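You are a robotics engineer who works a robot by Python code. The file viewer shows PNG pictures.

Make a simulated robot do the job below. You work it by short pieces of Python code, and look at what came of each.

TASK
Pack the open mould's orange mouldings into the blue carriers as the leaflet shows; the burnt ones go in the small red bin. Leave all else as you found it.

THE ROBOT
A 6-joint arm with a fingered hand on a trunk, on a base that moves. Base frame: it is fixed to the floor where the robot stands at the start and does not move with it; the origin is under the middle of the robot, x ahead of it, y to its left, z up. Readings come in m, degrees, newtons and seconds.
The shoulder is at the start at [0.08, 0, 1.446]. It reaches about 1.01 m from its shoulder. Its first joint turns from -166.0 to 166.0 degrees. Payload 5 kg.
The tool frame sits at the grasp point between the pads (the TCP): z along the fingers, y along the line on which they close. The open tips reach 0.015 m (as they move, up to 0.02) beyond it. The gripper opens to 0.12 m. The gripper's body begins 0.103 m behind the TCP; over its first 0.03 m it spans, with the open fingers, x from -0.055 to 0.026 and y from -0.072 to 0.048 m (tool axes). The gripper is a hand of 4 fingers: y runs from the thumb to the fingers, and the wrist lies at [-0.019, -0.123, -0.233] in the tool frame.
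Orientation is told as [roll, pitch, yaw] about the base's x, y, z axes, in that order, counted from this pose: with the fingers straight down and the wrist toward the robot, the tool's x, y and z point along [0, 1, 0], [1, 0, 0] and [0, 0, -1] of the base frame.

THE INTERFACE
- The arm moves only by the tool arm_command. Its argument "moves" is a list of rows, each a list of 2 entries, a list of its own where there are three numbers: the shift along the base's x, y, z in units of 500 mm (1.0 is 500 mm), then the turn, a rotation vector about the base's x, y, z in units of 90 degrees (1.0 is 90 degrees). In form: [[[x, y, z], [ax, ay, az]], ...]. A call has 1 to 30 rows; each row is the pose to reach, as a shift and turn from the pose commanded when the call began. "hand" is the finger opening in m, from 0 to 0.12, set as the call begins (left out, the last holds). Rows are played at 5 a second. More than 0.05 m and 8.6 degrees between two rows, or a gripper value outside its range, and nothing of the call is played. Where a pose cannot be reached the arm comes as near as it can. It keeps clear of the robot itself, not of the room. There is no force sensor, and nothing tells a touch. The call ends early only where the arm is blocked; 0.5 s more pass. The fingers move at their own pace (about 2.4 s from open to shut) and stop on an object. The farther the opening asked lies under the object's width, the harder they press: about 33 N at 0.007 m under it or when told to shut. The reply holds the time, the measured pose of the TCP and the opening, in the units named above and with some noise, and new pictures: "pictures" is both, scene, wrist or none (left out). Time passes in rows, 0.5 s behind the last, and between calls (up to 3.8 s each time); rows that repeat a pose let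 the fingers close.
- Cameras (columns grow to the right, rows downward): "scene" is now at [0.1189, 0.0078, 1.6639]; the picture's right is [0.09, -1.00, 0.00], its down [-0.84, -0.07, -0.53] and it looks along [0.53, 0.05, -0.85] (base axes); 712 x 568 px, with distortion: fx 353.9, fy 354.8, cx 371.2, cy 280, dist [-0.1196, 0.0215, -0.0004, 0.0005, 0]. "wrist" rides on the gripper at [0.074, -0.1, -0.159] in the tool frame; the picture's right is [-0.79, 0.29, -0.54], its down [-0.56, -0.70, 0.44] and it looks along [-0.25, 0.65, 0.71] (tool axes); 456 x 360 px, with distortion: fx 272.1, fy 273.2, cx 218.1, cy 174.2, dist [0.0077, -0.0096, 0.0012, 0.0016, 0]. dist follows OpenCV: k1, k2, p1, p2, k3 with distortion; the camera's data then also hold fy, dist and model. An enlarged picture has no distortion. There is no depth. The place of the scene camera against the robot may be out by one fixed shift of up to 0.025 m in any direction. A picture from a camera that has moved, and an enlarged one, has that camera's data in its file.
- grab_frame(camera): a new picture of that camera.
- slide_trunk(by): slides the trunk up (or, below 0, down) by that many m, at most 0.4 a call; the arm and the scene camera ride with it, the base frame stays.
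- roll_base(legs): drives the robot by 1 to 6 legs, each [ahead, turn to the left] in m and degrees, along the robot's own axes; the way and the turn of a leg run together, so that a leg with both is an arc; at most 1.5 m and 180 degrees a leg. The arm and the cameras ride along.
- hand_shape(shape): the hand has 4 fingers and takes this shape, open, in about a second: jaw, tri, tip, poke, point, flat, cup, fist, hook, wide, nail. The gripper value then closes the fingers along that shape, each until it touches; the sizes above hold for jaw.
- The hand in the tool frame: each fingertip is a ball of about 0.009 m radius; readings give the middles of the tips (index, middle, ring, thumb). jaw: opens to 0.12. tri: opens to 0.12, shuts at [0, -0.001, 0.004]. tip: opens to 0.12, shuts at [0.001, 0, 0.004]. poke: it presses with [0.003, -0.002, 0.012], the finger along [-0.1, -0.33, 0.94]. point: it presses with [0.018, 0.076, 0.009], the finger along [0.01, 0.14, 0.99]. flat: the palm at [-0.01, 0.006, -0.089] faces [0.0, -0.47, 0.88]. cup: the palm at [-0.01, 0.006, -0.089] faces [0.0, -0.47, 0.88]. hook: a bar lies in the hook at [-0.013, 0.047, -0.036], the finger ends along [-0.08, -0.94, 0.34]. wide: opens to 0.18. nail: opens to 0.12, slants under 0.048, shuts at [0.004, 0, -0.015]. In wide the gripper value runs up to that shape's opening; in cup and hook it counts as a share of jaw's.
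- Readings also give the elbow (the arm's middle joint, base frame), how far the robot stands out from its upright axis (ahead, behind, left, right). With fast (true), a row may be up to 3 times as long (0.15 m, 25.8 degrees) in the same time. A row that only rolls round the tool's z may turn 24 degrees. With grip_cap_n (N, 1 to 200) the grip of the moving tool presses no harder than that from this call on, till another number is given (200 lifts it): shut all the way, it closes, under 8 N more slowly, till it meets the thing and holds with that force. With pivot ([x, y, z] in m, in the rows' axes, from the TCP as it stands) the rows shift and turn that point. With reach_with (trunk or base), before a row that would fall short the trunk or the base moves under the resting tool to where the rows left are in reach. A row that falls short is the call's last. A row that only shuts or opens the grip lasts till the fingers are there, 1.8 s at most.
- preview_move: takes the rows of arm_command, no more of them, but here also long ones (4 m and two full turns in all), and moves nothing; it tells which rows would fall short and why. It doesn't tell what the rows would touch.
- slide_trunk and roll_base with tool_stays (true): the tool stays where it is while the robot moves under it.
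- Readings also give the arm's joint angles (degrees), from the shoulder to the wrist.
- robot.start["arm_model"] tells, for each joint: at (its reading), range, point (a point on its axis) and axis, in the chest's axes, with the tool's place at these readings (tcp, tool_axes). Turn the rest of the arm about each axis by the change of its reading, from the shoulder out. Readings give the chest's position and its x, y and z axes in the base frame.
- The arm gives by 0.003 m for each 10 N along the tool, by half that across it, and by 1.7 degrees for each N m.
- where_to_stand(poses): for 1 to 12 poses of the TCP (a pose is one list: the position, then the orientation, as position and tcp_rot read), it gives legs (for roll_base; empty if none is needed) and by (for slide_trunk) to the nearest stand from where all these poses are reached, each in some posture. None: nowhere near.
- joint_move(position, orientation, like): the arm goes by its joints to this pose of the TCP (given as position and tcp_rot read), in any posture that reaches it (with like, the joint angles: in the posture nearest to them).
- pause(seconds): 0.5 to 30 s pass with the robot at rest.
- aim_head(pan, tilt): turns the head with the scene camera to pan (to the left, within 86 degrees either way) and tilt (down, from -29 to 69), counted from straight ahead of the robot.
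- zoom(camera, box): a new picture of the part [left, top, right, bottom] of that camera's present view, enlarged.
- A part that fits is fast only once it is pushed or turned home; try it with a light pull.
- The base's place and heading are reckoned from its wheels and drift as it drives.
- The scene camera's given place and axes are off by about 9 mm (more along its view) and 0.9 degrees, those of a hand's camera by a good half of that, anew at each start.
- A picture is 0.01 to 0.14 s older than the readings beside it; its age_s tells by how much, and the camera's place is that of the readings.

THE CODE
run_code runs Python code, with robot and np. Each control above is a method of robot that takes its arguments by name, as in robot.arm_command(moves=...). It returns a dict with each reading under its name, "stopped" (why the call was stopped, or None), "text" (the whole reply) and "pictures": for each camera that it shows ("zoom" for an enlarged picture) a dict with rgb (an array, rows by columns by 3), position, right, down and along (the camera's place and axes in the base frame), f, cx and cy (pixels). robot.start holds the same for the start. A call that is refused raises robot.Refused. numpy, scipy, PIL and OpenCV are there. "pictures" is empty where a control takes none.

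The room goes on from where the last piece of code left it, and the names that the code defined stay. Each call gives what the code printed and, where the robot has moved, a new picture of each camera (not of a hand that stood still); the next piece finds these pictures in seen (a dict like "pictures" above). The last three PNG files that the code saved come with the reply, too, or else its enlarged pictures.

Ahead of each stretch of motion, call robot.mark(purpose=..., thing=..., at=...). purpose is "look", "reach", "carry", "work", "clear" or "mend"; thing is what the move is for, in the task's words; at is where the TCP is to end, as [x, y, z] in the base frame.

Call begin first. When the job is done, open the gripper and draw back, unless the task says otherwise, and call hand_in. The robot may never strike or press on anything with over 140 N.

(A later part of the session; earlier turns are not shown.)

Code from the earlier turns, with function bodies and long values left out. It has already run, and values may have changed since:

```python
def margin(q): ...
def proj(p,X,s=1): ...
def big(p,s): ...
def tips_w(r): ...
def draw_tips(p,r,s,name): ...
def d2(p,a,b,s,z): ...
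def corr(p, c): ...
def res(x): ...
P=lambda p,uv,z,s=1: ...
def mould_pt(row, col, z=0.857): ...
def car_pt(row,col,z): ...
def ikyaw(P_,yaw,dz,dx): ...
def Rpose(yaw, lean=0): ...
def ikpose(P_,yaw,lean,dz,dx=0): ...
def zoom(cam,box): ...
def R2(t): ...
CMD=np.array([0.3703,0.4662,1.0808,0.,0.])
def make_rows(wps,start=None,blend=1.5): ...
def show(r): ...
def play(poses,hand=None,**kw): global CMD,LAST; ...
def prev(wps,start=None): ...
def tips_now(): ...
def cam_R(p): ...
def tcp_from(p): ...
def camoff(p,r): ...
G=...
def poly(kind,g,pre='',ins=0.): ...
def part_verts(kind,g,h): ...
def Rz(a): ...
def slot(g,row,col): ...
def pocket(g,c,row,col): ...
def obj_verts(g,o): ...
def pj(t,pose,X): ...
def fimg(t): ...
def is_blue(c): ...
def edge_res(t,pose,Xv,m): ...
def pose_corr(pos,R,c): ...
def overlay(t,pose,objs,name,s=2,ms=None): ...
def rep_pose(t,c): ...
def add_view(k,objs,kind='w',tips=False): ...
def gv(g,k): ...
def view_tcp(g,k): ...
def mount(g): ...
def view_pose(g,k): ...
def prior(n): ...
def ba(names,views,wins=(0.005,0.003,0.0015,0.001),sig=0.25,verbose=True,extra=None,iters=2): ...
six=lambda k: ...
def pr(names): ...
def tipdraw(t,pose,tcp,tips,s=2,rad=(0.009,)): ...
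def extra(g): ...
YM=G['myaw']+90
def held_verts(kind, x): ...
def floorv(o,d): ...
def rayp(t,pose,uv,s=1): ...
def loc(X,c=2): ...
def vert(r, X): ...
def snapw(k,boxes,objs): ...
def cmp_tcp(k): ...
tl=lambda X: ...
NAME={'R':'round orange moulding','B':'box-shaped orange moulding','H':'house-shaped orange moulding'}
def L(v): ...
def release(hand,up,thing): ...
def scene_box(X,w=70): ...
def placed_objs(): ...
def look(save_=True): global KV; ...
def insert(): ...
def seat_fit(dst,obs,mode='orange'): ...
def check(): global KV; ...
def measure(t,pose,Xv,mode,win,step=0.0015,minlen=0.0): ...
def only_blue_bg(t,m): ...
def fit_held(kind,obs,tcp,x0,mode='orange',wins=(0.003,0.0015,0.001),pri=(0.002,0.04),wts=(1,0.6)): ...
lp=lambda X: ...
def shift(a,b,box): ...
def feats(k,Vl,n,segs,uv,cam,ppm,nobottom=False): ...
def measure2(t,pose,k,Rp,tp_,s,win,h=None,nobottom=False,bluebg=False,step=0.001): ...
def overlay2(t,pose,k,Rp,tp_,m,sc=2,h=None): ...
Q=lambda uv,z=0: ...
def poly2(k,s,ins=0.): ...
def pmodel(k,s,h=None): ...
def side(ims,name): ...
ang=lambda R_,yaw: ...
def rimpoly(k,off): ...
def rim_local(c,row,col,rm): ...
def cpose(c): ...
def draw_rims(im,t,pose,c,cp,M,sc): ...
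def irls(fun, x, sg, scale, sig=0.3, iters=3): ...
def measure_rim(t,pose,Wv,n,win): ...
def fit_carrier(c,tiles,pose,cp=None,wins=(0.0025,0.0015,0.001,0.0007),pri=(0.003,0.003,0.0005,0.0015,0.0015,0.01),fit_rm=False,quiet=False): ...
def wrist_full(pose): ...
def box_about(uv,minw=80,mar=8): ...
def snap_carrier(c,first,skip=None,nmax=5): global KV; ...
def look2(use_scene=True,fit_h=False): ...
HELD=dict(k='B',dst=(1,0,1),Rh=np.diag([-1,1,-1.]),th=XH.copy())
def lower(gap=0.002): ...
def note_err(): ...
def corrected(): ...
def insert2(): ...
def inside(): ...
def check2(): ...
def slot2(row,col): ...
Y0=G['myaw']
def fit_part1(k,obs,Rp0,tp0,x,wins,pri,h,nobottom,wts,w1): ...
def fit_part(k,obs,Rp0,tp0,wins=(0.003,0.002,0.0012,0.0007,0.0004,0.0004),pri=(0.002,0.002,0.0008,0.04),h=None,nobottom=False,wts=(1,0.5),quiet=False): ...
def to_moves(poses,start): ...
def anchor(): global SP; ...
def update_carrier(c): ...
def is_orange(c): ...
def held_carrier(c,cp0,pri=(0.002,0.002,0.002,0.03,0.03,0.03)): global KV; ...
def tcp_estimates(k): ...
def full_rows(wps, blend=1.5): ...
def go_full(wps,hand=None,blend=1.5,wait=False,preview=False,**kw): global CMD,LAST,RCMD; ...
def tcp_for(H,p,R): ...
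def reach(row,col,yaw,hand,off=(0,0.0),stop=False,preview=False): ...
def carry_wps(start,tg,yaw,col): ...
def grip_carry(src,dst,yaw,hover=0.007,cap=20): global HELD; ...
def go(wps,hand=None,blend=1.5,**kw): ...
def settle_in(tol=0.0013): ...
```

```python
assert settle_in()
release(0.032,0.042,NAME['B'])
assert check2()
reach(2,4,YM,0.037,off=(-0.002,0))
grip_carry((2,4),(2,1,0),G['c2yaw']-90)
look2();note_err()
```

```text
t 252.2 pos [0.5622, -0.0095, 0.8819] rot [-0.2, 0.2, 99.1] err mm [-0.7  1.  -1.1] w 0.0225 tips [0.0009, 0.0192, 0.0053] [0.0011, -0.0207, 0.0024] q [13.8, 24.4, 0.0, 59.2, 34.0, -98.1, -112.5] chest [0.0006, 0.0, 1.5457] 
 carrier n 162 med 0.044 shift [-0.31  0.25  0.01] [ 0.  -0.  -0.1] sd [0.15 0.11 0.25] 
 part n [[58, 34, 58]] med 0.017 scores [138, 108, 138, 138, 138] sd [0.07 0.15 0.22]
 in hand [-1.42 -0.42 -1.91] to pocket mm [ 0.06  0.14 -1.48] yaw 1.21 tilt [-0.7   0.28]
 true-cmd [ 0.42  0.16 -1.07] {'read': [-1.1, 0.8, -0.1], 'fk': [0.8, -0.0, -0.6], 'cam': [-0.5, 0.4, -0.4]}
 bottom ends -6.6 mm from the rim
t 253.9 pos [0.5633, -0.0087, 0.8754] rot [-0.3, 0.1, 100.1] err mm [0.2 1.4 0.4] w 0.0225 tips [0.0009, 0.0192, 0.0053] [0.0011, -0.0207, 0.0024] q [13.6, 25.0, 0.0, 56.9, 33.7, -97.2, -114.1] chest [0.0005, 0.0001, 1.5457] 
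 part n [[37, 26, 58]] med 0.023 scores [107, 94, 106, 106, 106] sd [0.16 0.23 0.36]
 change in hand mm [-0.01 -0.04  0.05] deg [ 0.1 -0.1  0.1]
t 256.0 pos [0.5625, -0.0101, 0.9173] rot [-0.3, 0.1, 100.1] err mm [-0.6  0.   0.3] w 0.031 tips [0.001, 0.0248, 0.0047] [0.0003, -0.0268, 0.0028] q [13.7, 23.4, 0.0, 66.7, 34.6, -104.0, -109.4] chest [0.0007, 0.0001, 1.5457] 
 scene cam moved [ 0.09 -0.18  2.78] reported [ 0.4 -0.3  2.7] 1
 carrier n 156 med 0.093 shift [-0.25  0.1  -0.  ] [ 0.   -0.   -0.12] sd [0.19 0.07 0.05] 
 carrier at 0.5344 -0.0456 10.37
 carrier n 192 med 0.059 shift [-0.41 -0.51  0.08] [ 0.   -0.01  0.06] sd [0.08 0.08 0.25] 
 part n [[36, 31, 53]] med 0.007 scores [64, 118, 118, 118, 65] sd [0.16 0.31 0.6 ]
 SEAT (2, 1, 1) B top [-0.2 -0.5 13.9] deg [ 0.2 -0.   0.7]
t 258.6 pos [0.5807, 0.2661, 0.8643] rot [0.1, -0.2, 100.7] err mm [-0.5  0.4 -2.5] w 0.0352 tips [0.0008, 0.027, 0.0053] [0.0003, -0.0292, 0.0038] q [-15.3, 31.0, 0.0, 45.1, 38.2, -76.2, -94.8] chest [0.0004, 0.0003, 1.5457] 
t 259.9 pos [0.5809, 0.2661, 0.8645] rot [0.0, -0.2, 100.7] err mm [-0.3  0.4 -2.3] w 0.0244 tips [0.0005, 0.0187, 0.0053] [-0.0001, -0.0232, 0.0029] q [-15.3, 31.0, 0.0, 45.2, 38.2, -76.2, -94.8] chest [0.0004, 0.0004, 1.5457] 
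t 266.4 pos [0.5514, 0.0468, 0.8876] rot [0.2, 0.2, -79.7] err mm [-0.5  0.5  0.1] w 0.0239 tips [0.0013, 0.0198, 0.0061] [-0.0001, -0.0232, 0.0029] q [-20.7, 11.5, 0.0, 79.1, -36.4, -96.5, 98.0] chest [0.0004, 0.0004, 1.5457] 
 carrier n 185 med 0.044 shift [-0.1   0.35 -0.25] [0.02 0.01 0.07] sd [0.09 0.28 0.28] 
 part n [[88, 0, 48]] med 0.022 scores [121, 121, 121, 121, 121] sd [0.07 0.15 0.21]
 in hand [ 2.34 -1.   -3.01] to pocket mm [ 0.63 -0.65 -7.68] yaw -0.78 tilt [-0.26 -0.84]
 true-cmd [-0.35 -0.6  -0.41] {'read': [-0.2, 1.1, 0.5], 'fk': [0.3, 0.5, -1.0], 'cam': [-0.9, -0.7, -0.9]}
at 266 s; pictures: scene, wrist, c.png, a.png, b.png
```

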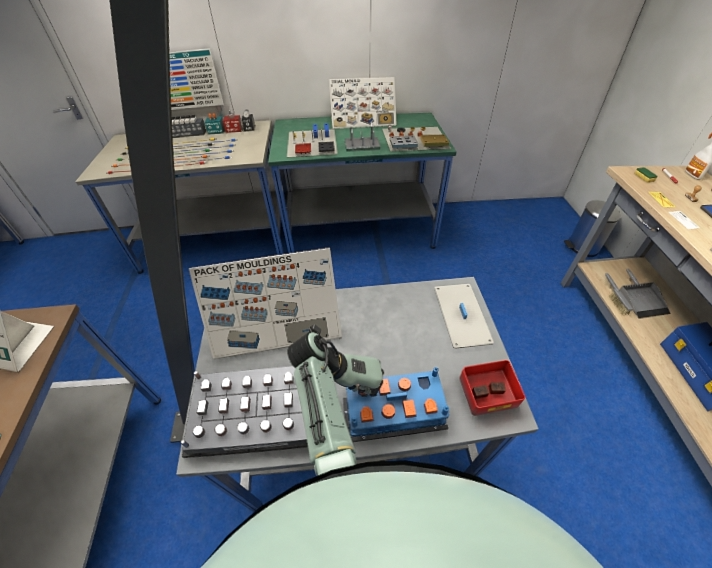

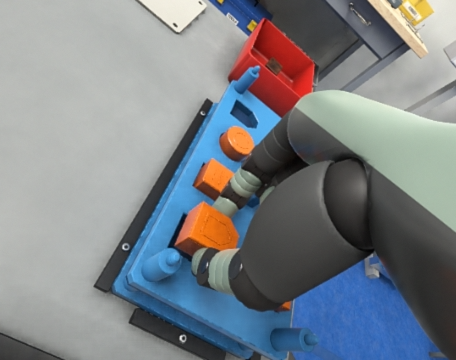

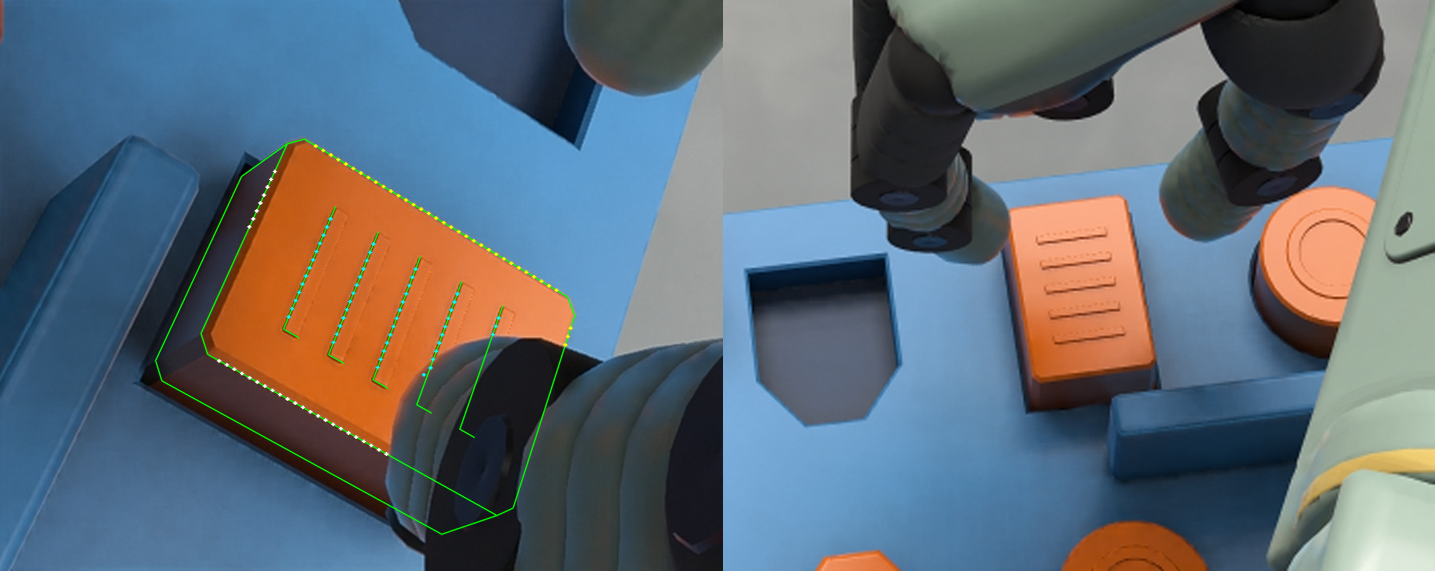

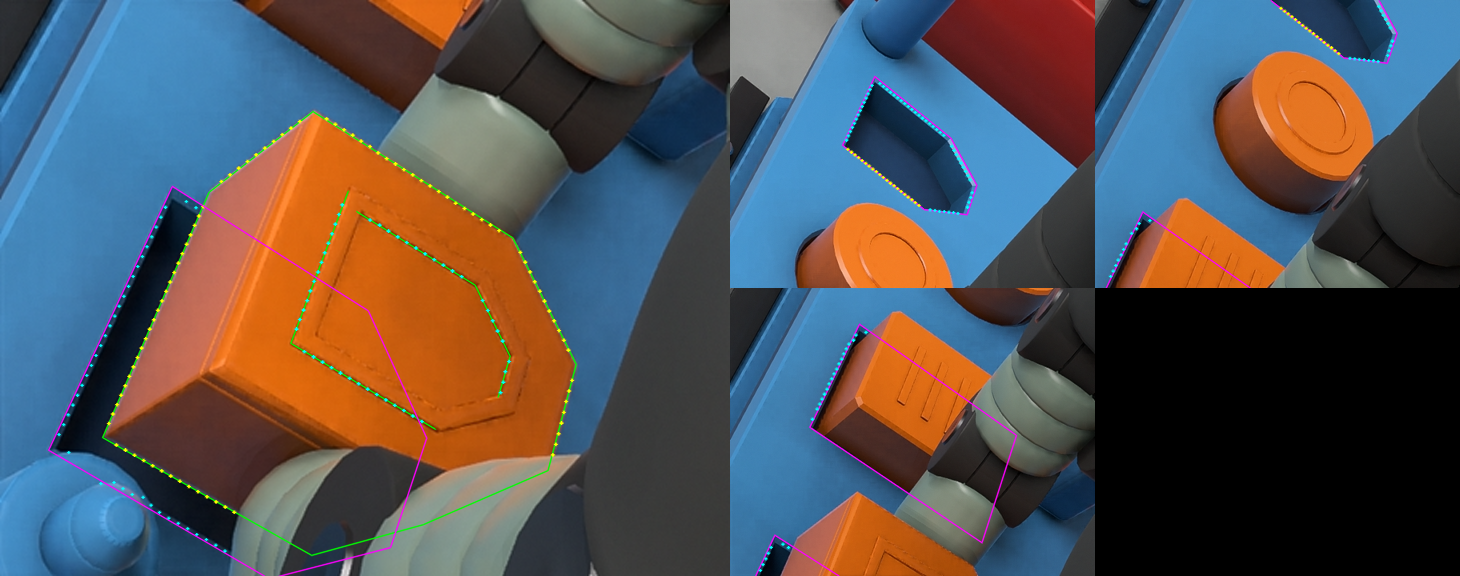

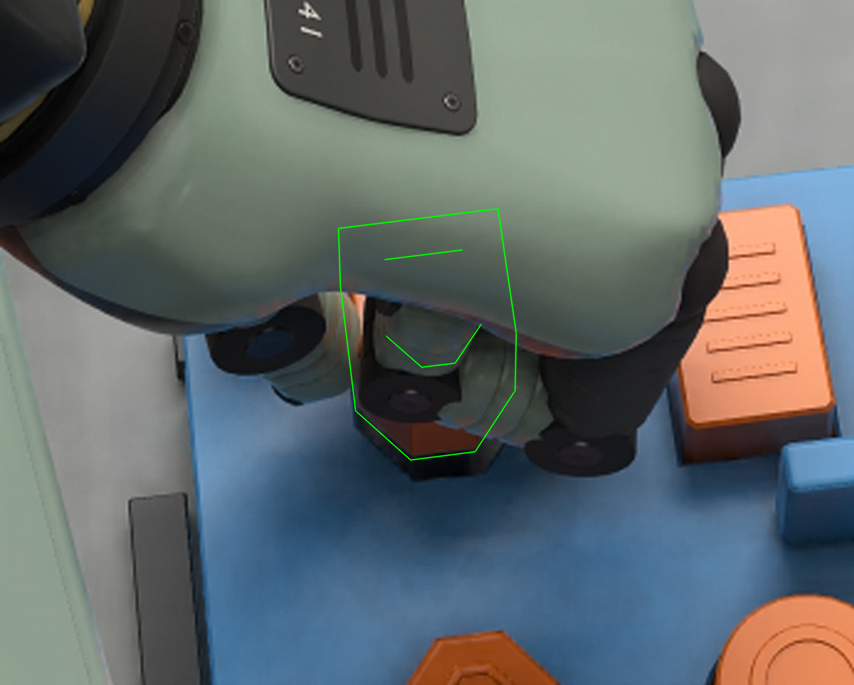

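```python
assert settle_in()
release(0.034,0.042,NAME['H'])
print(check2())
print(CMD)
```

```text
t 267.1 pos [0.552, 0.0461, 0.8814] rot [0.2, 0.2, -80.5] err mm [-0.2  0.6 -0.4] w 0.0239 tips [0.0013, 0.0198, 0.0061] [-0.0001, -0.0232, 0.0029] q [-20.7, 11.9, 0.0, 77.6, -36.3, -96.2, 99.3] chest [0.0005, 0.0003, 1.5457] 
 carrier n 175 med 0.044 shift [-0.06 -0.17 -0.1 ] [0.01 0.   0.12] sd [0.09 0.33 0.29] 
 part n [[86, 0, 48]] med 0.022 scores [119, 119, 119, 119, 119] sd [0.07 0.15 0.21]
 in hand [ 2.4  -1.1  -3.18] to pocket mm [ 0.55 -0.53 -2.04] yaw 0.1 tilt [-0.25 -0.97]
 true-cmd [-0.65  0.09 -0.55] {'read': [0.4, 0.5, 0.1], 'fk': [0.2, 0.3, -0.8], 'cam': [-1.5, -1.5, -0.3]}
 bottom ends -4.5 mm from the rim
t 268.5 pos [0.5524, 0.0447, 0.8753] rot [0.2, 0.2, -80.4] err mm [ 0.1 -0.4  0. ] w 0.0239 tips [0.0013, 0.0198, 0.0061] [0.0006, -0.0233, 0.0027] q [-20.6, 12.1, 0.0, 76.4, -36.3, -95.2, 99.8] chest [0.0004, 0.0003, 1.5457] 
 part n [[45, 0, 47]] med 0.023 scores [84, 84, 84, 84, 84] sd [0.19 0.28 0.44]
 change in hand mm [ 0.41 -0.17 -0.29] deg [0.2 0.1 0.9]
t 270.6 pos [0.5517, 0.0467, 0.9167] rot [0.3, 0.2, -80.4] err mm [-0.6  1.6 -0.6] w 0.0337 tips [-0.0002, 0.0259, 0.0048] [0.0002, -0.0266, 0.0031] q [-20.7, 11.6, 0.0, 84.1, -36.8, -101.1, 95.6] chest [0.0005, 0.0003, 1.5457] 
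 scene cam moved [ 0.1  -0.02  2.69] reported [ 0.2 -0.1  2.8] 2
 carrier n 188 med 0.092 shift [0.61 0.13 0.  ] [-0.   -0.   -0.04] sd [0.17 0.07 0.05] 
 carrier at 0.535 -0.0454 10.32
 carrier n 229 med 0.189 shift [-0.31  1.29  0.91] [-0.07 -0.04  0.11] sd [0.09 0.29 0.3 ] 
 part n [[36, 0, 47]] med 0.02 scores [77, 77, 77, 77, 77] sd [0.2  0.46 0.88]
 SEAT (2, 1, 0) H top [ 0.9  0.7 14. ] deg [-0.4  0.  -0.5]
True
[  0.5523   0.0451   0.9173 -80.3174   0.    ]
at 271 s; pictures: scene, wrist, a.png, c.png
```

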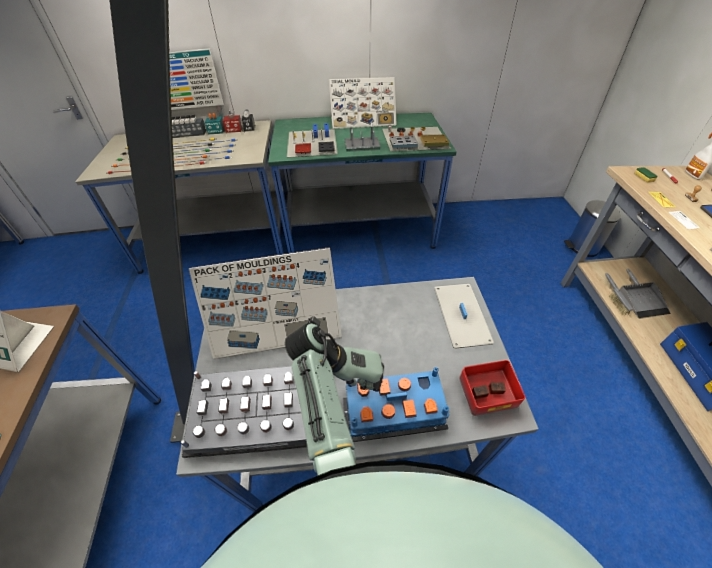

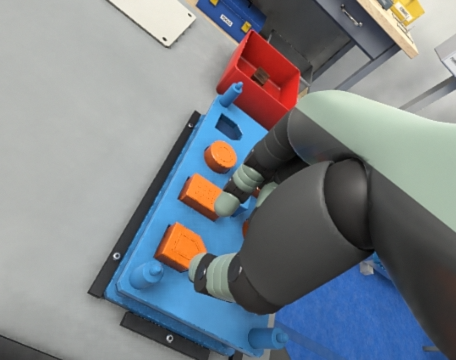

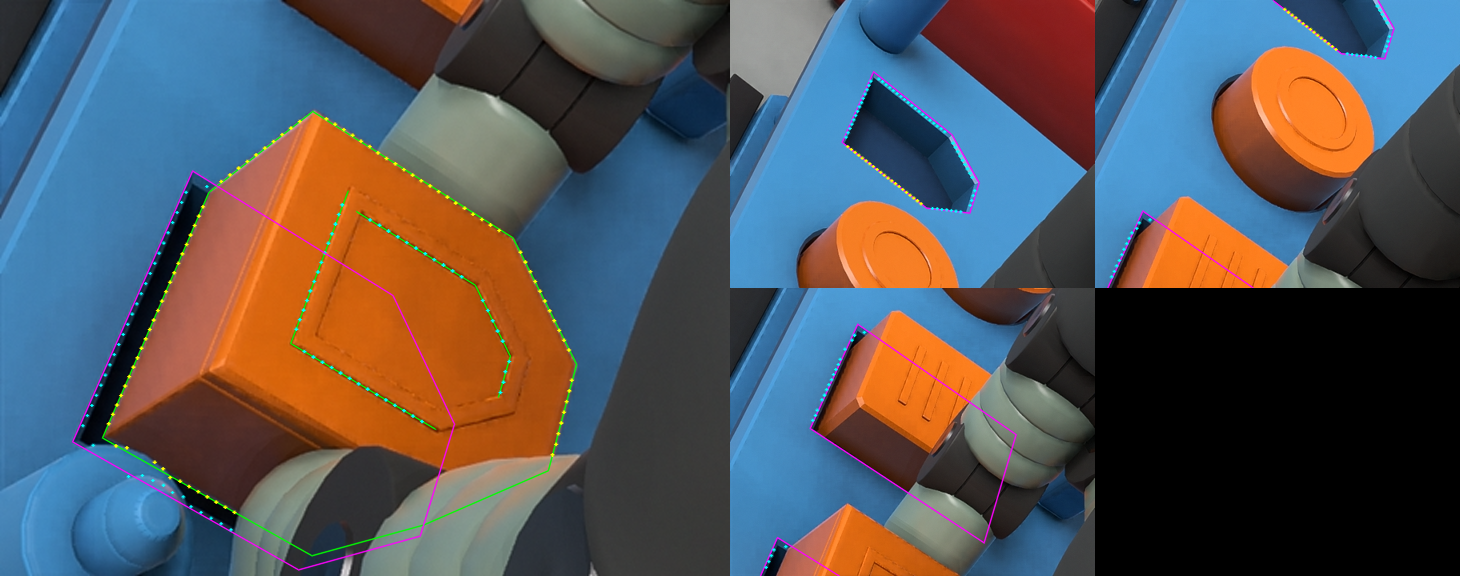

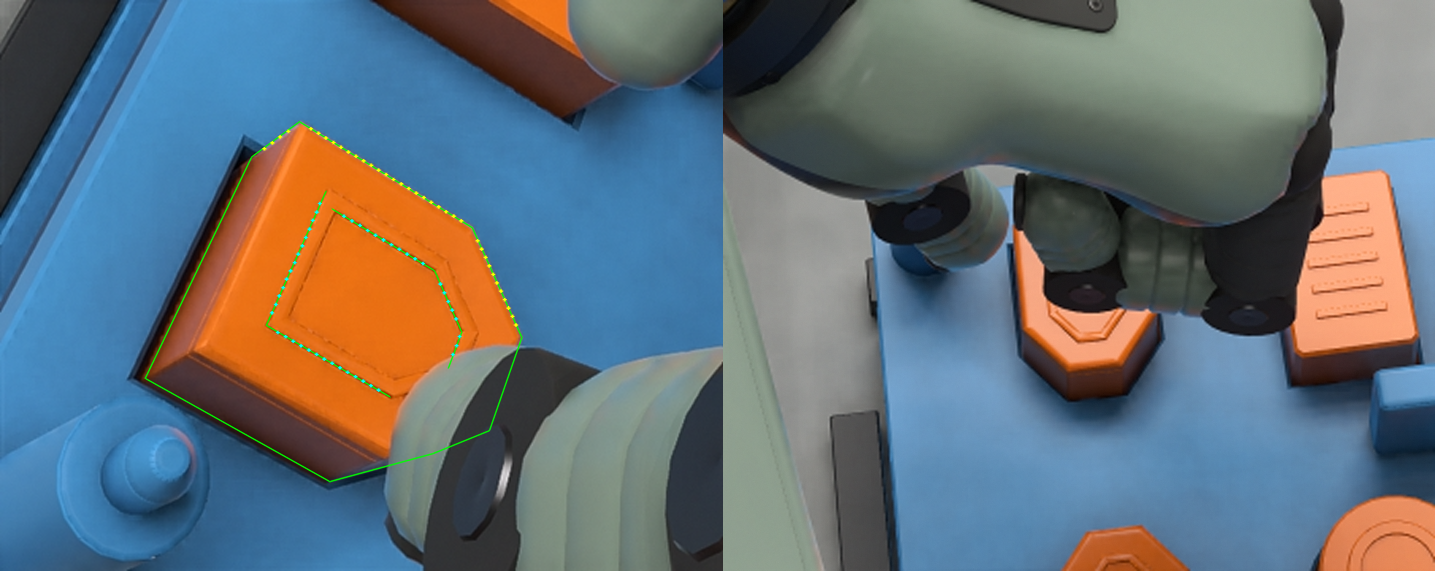

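```python
import inspect
reach(2,5,YM,0.037,off=(-0.002,0))
```

```text
t 276.4 pos [0.5906, 0.2073, 0.8666] rot [-0.1, -0.1, 100.6] err mm [-1.6  0.6 -0.2] w 0.0358 tips [0.0011, 0.0263, 0.0049] [0.0005, -0.0278, 0.0027] q [-9.3, 29.9, 0.0, 47.2, 37.6, -80.5, -98.9] chest [0.0006, 0.0003, 1.5457]
at 276 s; pictures: scene, wrist
```

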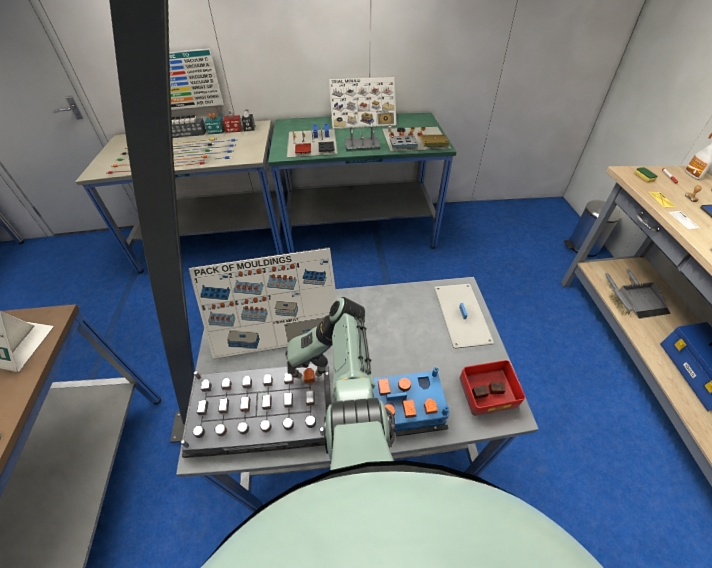

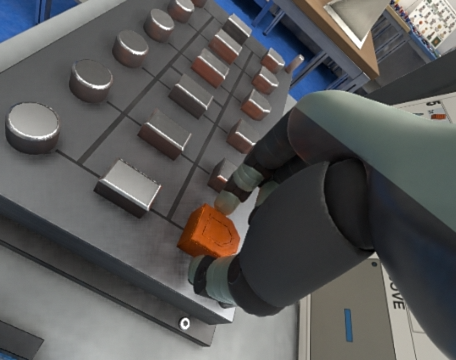

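```python
grip_carry((2,5),(2,1,3),G['c2yaw']-90); look2(); note_err()
```

```text
t 277.7 pos [0.5905, 0.2073, 0.8669] rot [-0.1, -0.1, 100.6] err mm [-1.7  0.6  0.1] w 0.0265 tips [0.0019, 0.0195, 0.0039] [0.0001, -0.0238, 0.0031] q [-9.3, 29.8, 0.0, 47.4, 37.6, -80.5, -98.9] chest [0.0005, 0.0003, 1.5457] 
t 283.9 pos [0.5842, -0.1266, 0.8875] rot [0.0, 0.2, -79.6] err mm [ 0.4 -1.9  0. ] w 0.0261 tips [0.0019, 0.0195, 0.0039] [0.0001, -0.0238, 0.0031] q [1.1, 12.1, 0.0, 78.5, -36.2, -83.6, 80.4] chest [0.0004, 0.0002, 1.5458] 
 carrier n 81 med 0.078 shift [-0.17  0.44 -0.03] [-0.    0.   -0.45] sd [0.21 0.22 0.41] 
 part n [[85, 0, 48]] med 0.024 scores [118, 118, 118, 118, 118] sd [0.07 0.15 0.21]
 in hand [ 0.46 -0.78 -2.26] to pocket mm [ 0.97  0.83 -7.44] yaw -1.52 tilt [ 0.14 -0.38]
 true-cmd [ 0.4  -1.83  0.08] {'read': [-0.0, -0.0, -0.1], 'fk': [0.8, 1.1, -0.2], 'cam': [-1.1, -1.1, 0.2]}
at 284 s; pictures: scene, wrist, a.png, b.png
```

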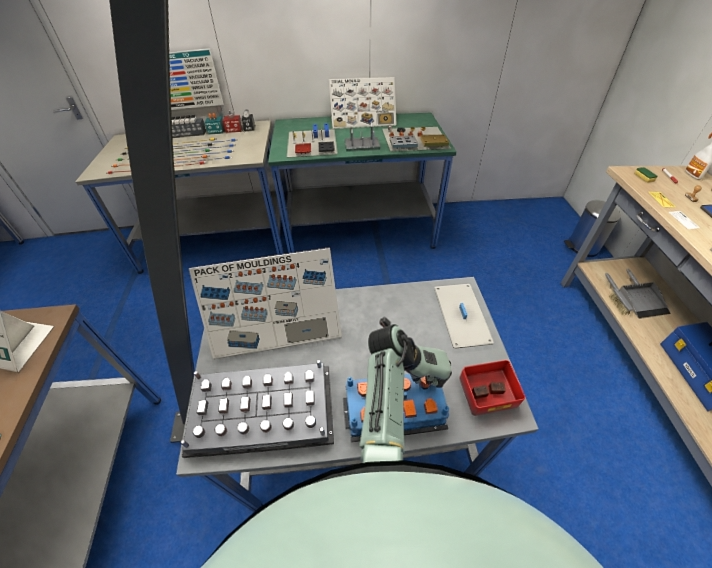

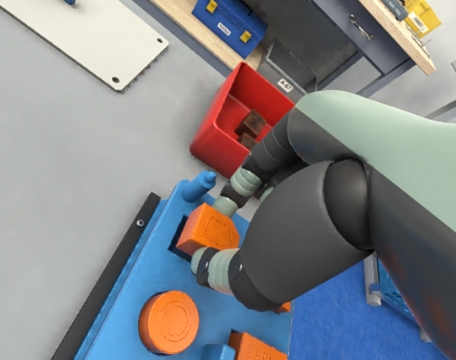

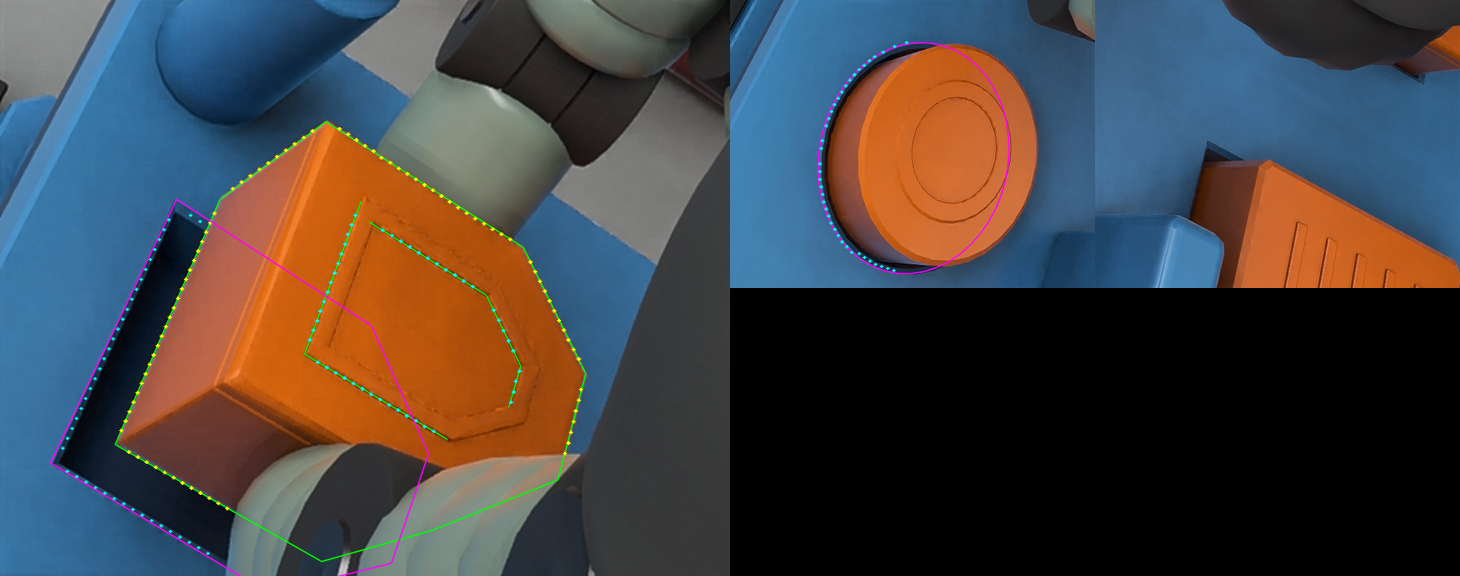

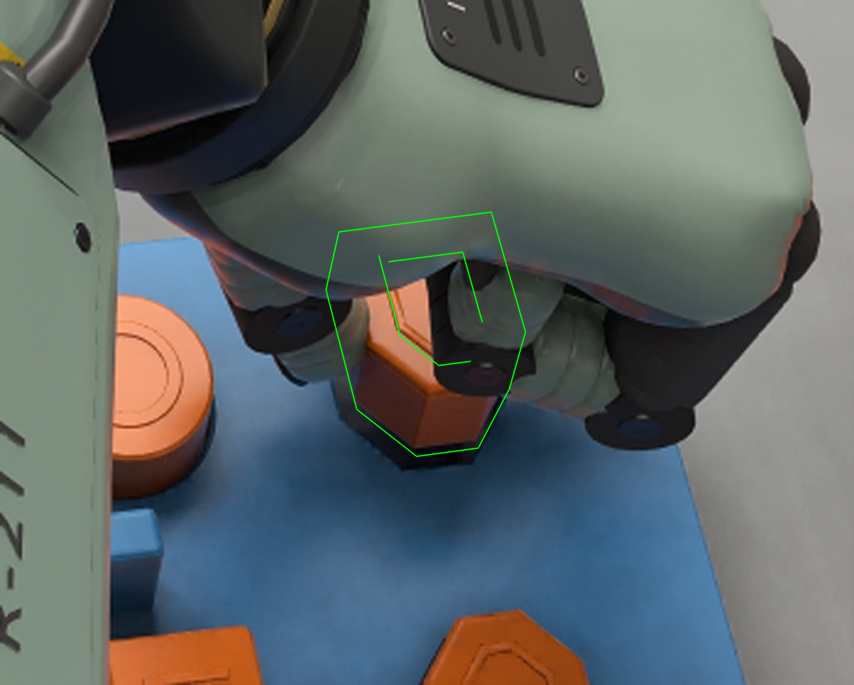

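```python
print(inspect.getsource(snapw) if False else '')
ok=settle_in(); print(ok)
```

```text
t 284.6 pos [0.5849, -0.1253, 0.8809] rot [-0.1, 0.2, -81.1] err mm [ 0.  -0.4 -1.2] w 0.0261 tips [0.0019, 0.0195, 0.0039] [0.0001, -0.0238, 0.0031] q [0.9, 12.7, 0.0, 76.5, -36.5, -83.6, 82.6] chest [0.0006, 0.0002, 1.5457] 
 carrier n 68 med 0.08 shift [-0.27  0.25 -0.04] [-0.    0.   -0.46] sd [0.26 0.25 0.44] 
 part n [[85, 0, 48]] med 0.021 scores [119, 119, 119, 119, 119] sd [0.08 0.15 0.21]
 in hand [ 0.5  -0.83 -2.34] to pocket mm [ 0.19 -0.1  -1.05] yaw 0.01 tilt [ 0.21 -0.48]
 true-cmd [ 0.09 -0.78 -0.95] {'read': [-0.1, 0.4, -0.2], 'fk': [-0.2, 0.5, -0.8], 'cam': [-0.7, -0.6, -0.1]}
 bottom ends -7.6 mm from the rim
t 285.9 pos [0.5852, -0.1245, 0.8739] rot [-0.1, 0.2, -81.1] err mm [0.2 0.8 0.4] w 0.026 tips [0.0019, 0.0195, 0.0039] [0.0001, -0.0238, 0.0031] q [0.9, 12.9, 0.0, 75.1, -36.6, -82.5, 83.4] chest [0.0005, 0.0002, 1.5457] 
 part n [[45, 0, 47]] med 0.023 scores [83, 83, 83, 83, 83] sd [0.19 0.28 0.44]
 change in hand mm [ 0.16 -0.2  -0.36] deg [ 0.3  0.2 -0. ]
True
at 286 s; pictures: scene, wrist, a.png, c.png
```

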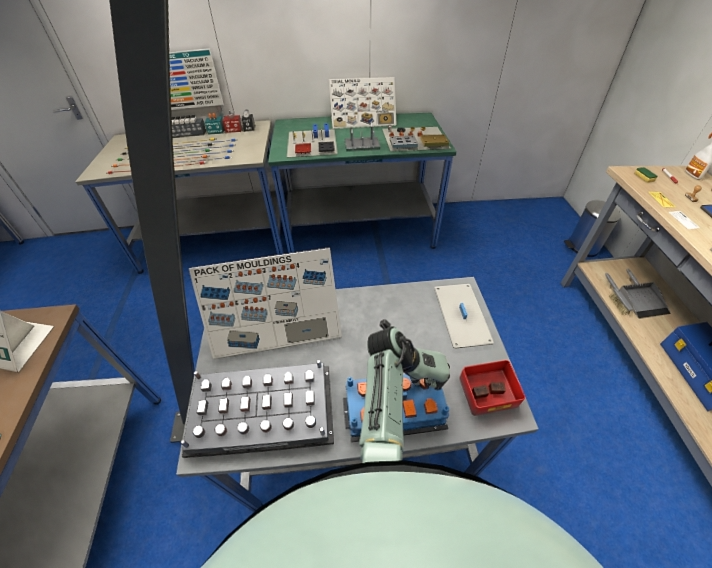

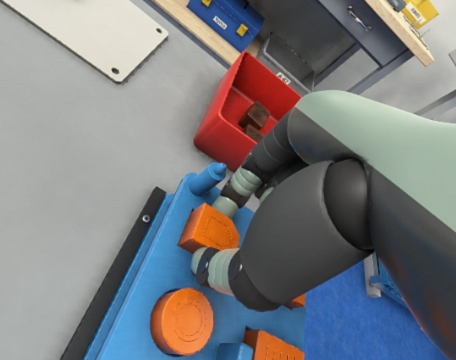

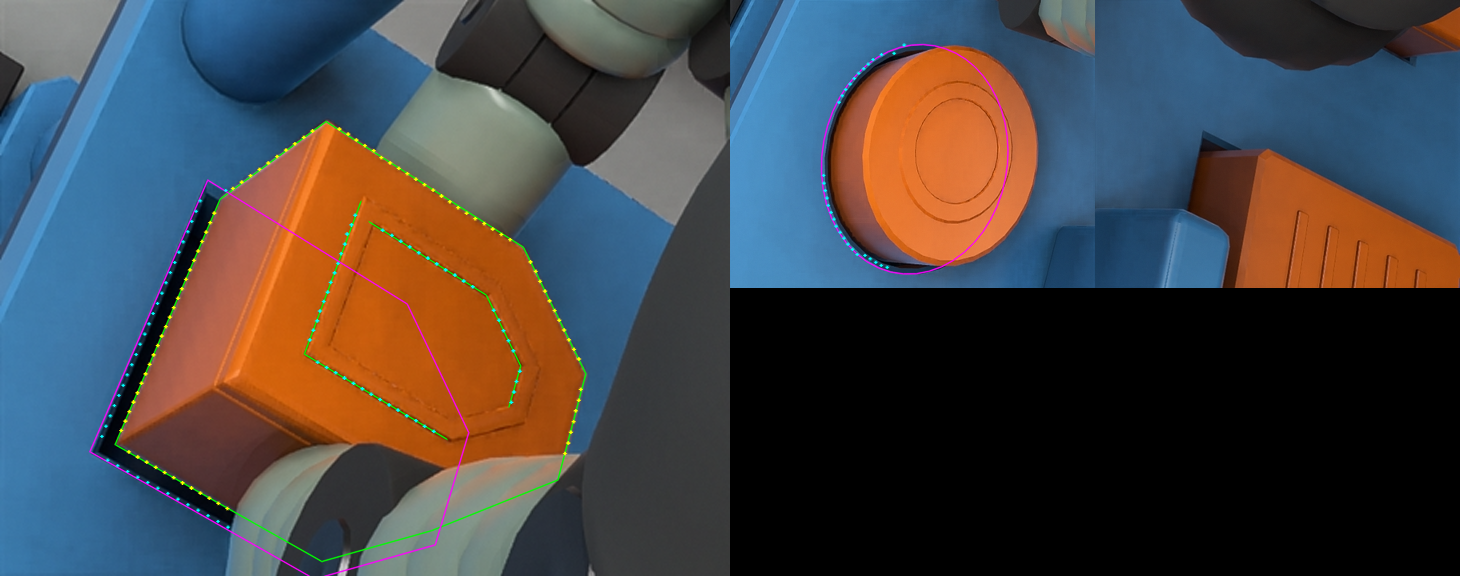

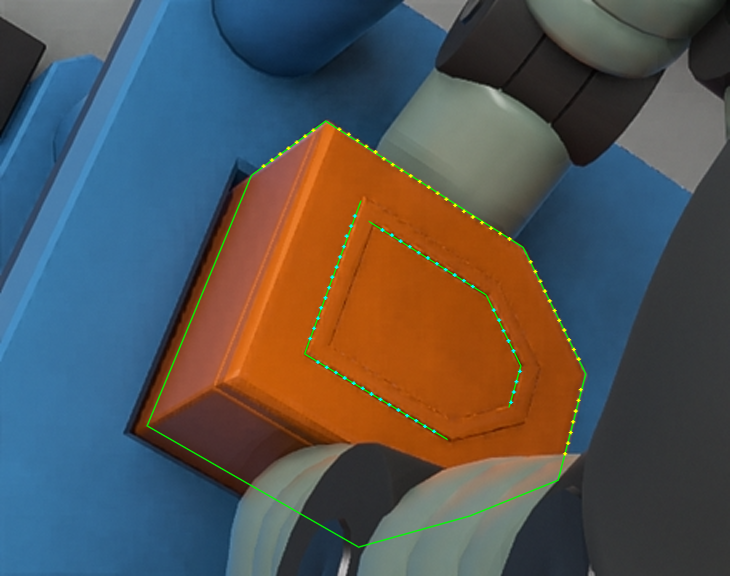

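```python
release(0.034,0.042,NAME['H'])
print(check2()); print(CMD)
```

```text
t 288.0 pos [0.586, -0.1239, 0.9164] rot [-0.1, 0.2, -81.1] err mm [1.  1.4 0.9] w 0.0348 tips [0.0008, 0.0261, 0.0053] [-0.0002, -0.027, 0.0025] q [0.9, 12.4, 0.0, 82.9, -36.2, -88.4, 79.0] chest [0.0006, 0.0002, 1.5457] 
 scene cam moved [ 0.02 -0.13  2.78] reported [ 0.3 -0.3  2.8] 1
 carrier n 68 med 0.123 shift [-2.68 -0.05 -0.  ] [-0.   -0.    0.51] sd [0.22 0.11 0.05] 
 carrier at 0.535 -0.0454 10.32
 carrier n 63 med 0.111 shift [-0.06  0.26 -0.04] [0.   0.   0.05] sd [0.24 0.24 0.47] 
 part n [[36, 0, 46]] med 0.022 scores [78, 78, 78, 78, 78] sd [0.23 0.49 0.94]
 SEAT (2, 1, 3) H top [ 0.8 -0.6 13.7] deg [ 0.1 -0.1  0. ]
True
[  0.585   -0.1253   0.9155 -81.1829   0.    ]
at 288 s; pictures: scene, wrist, c.png
```

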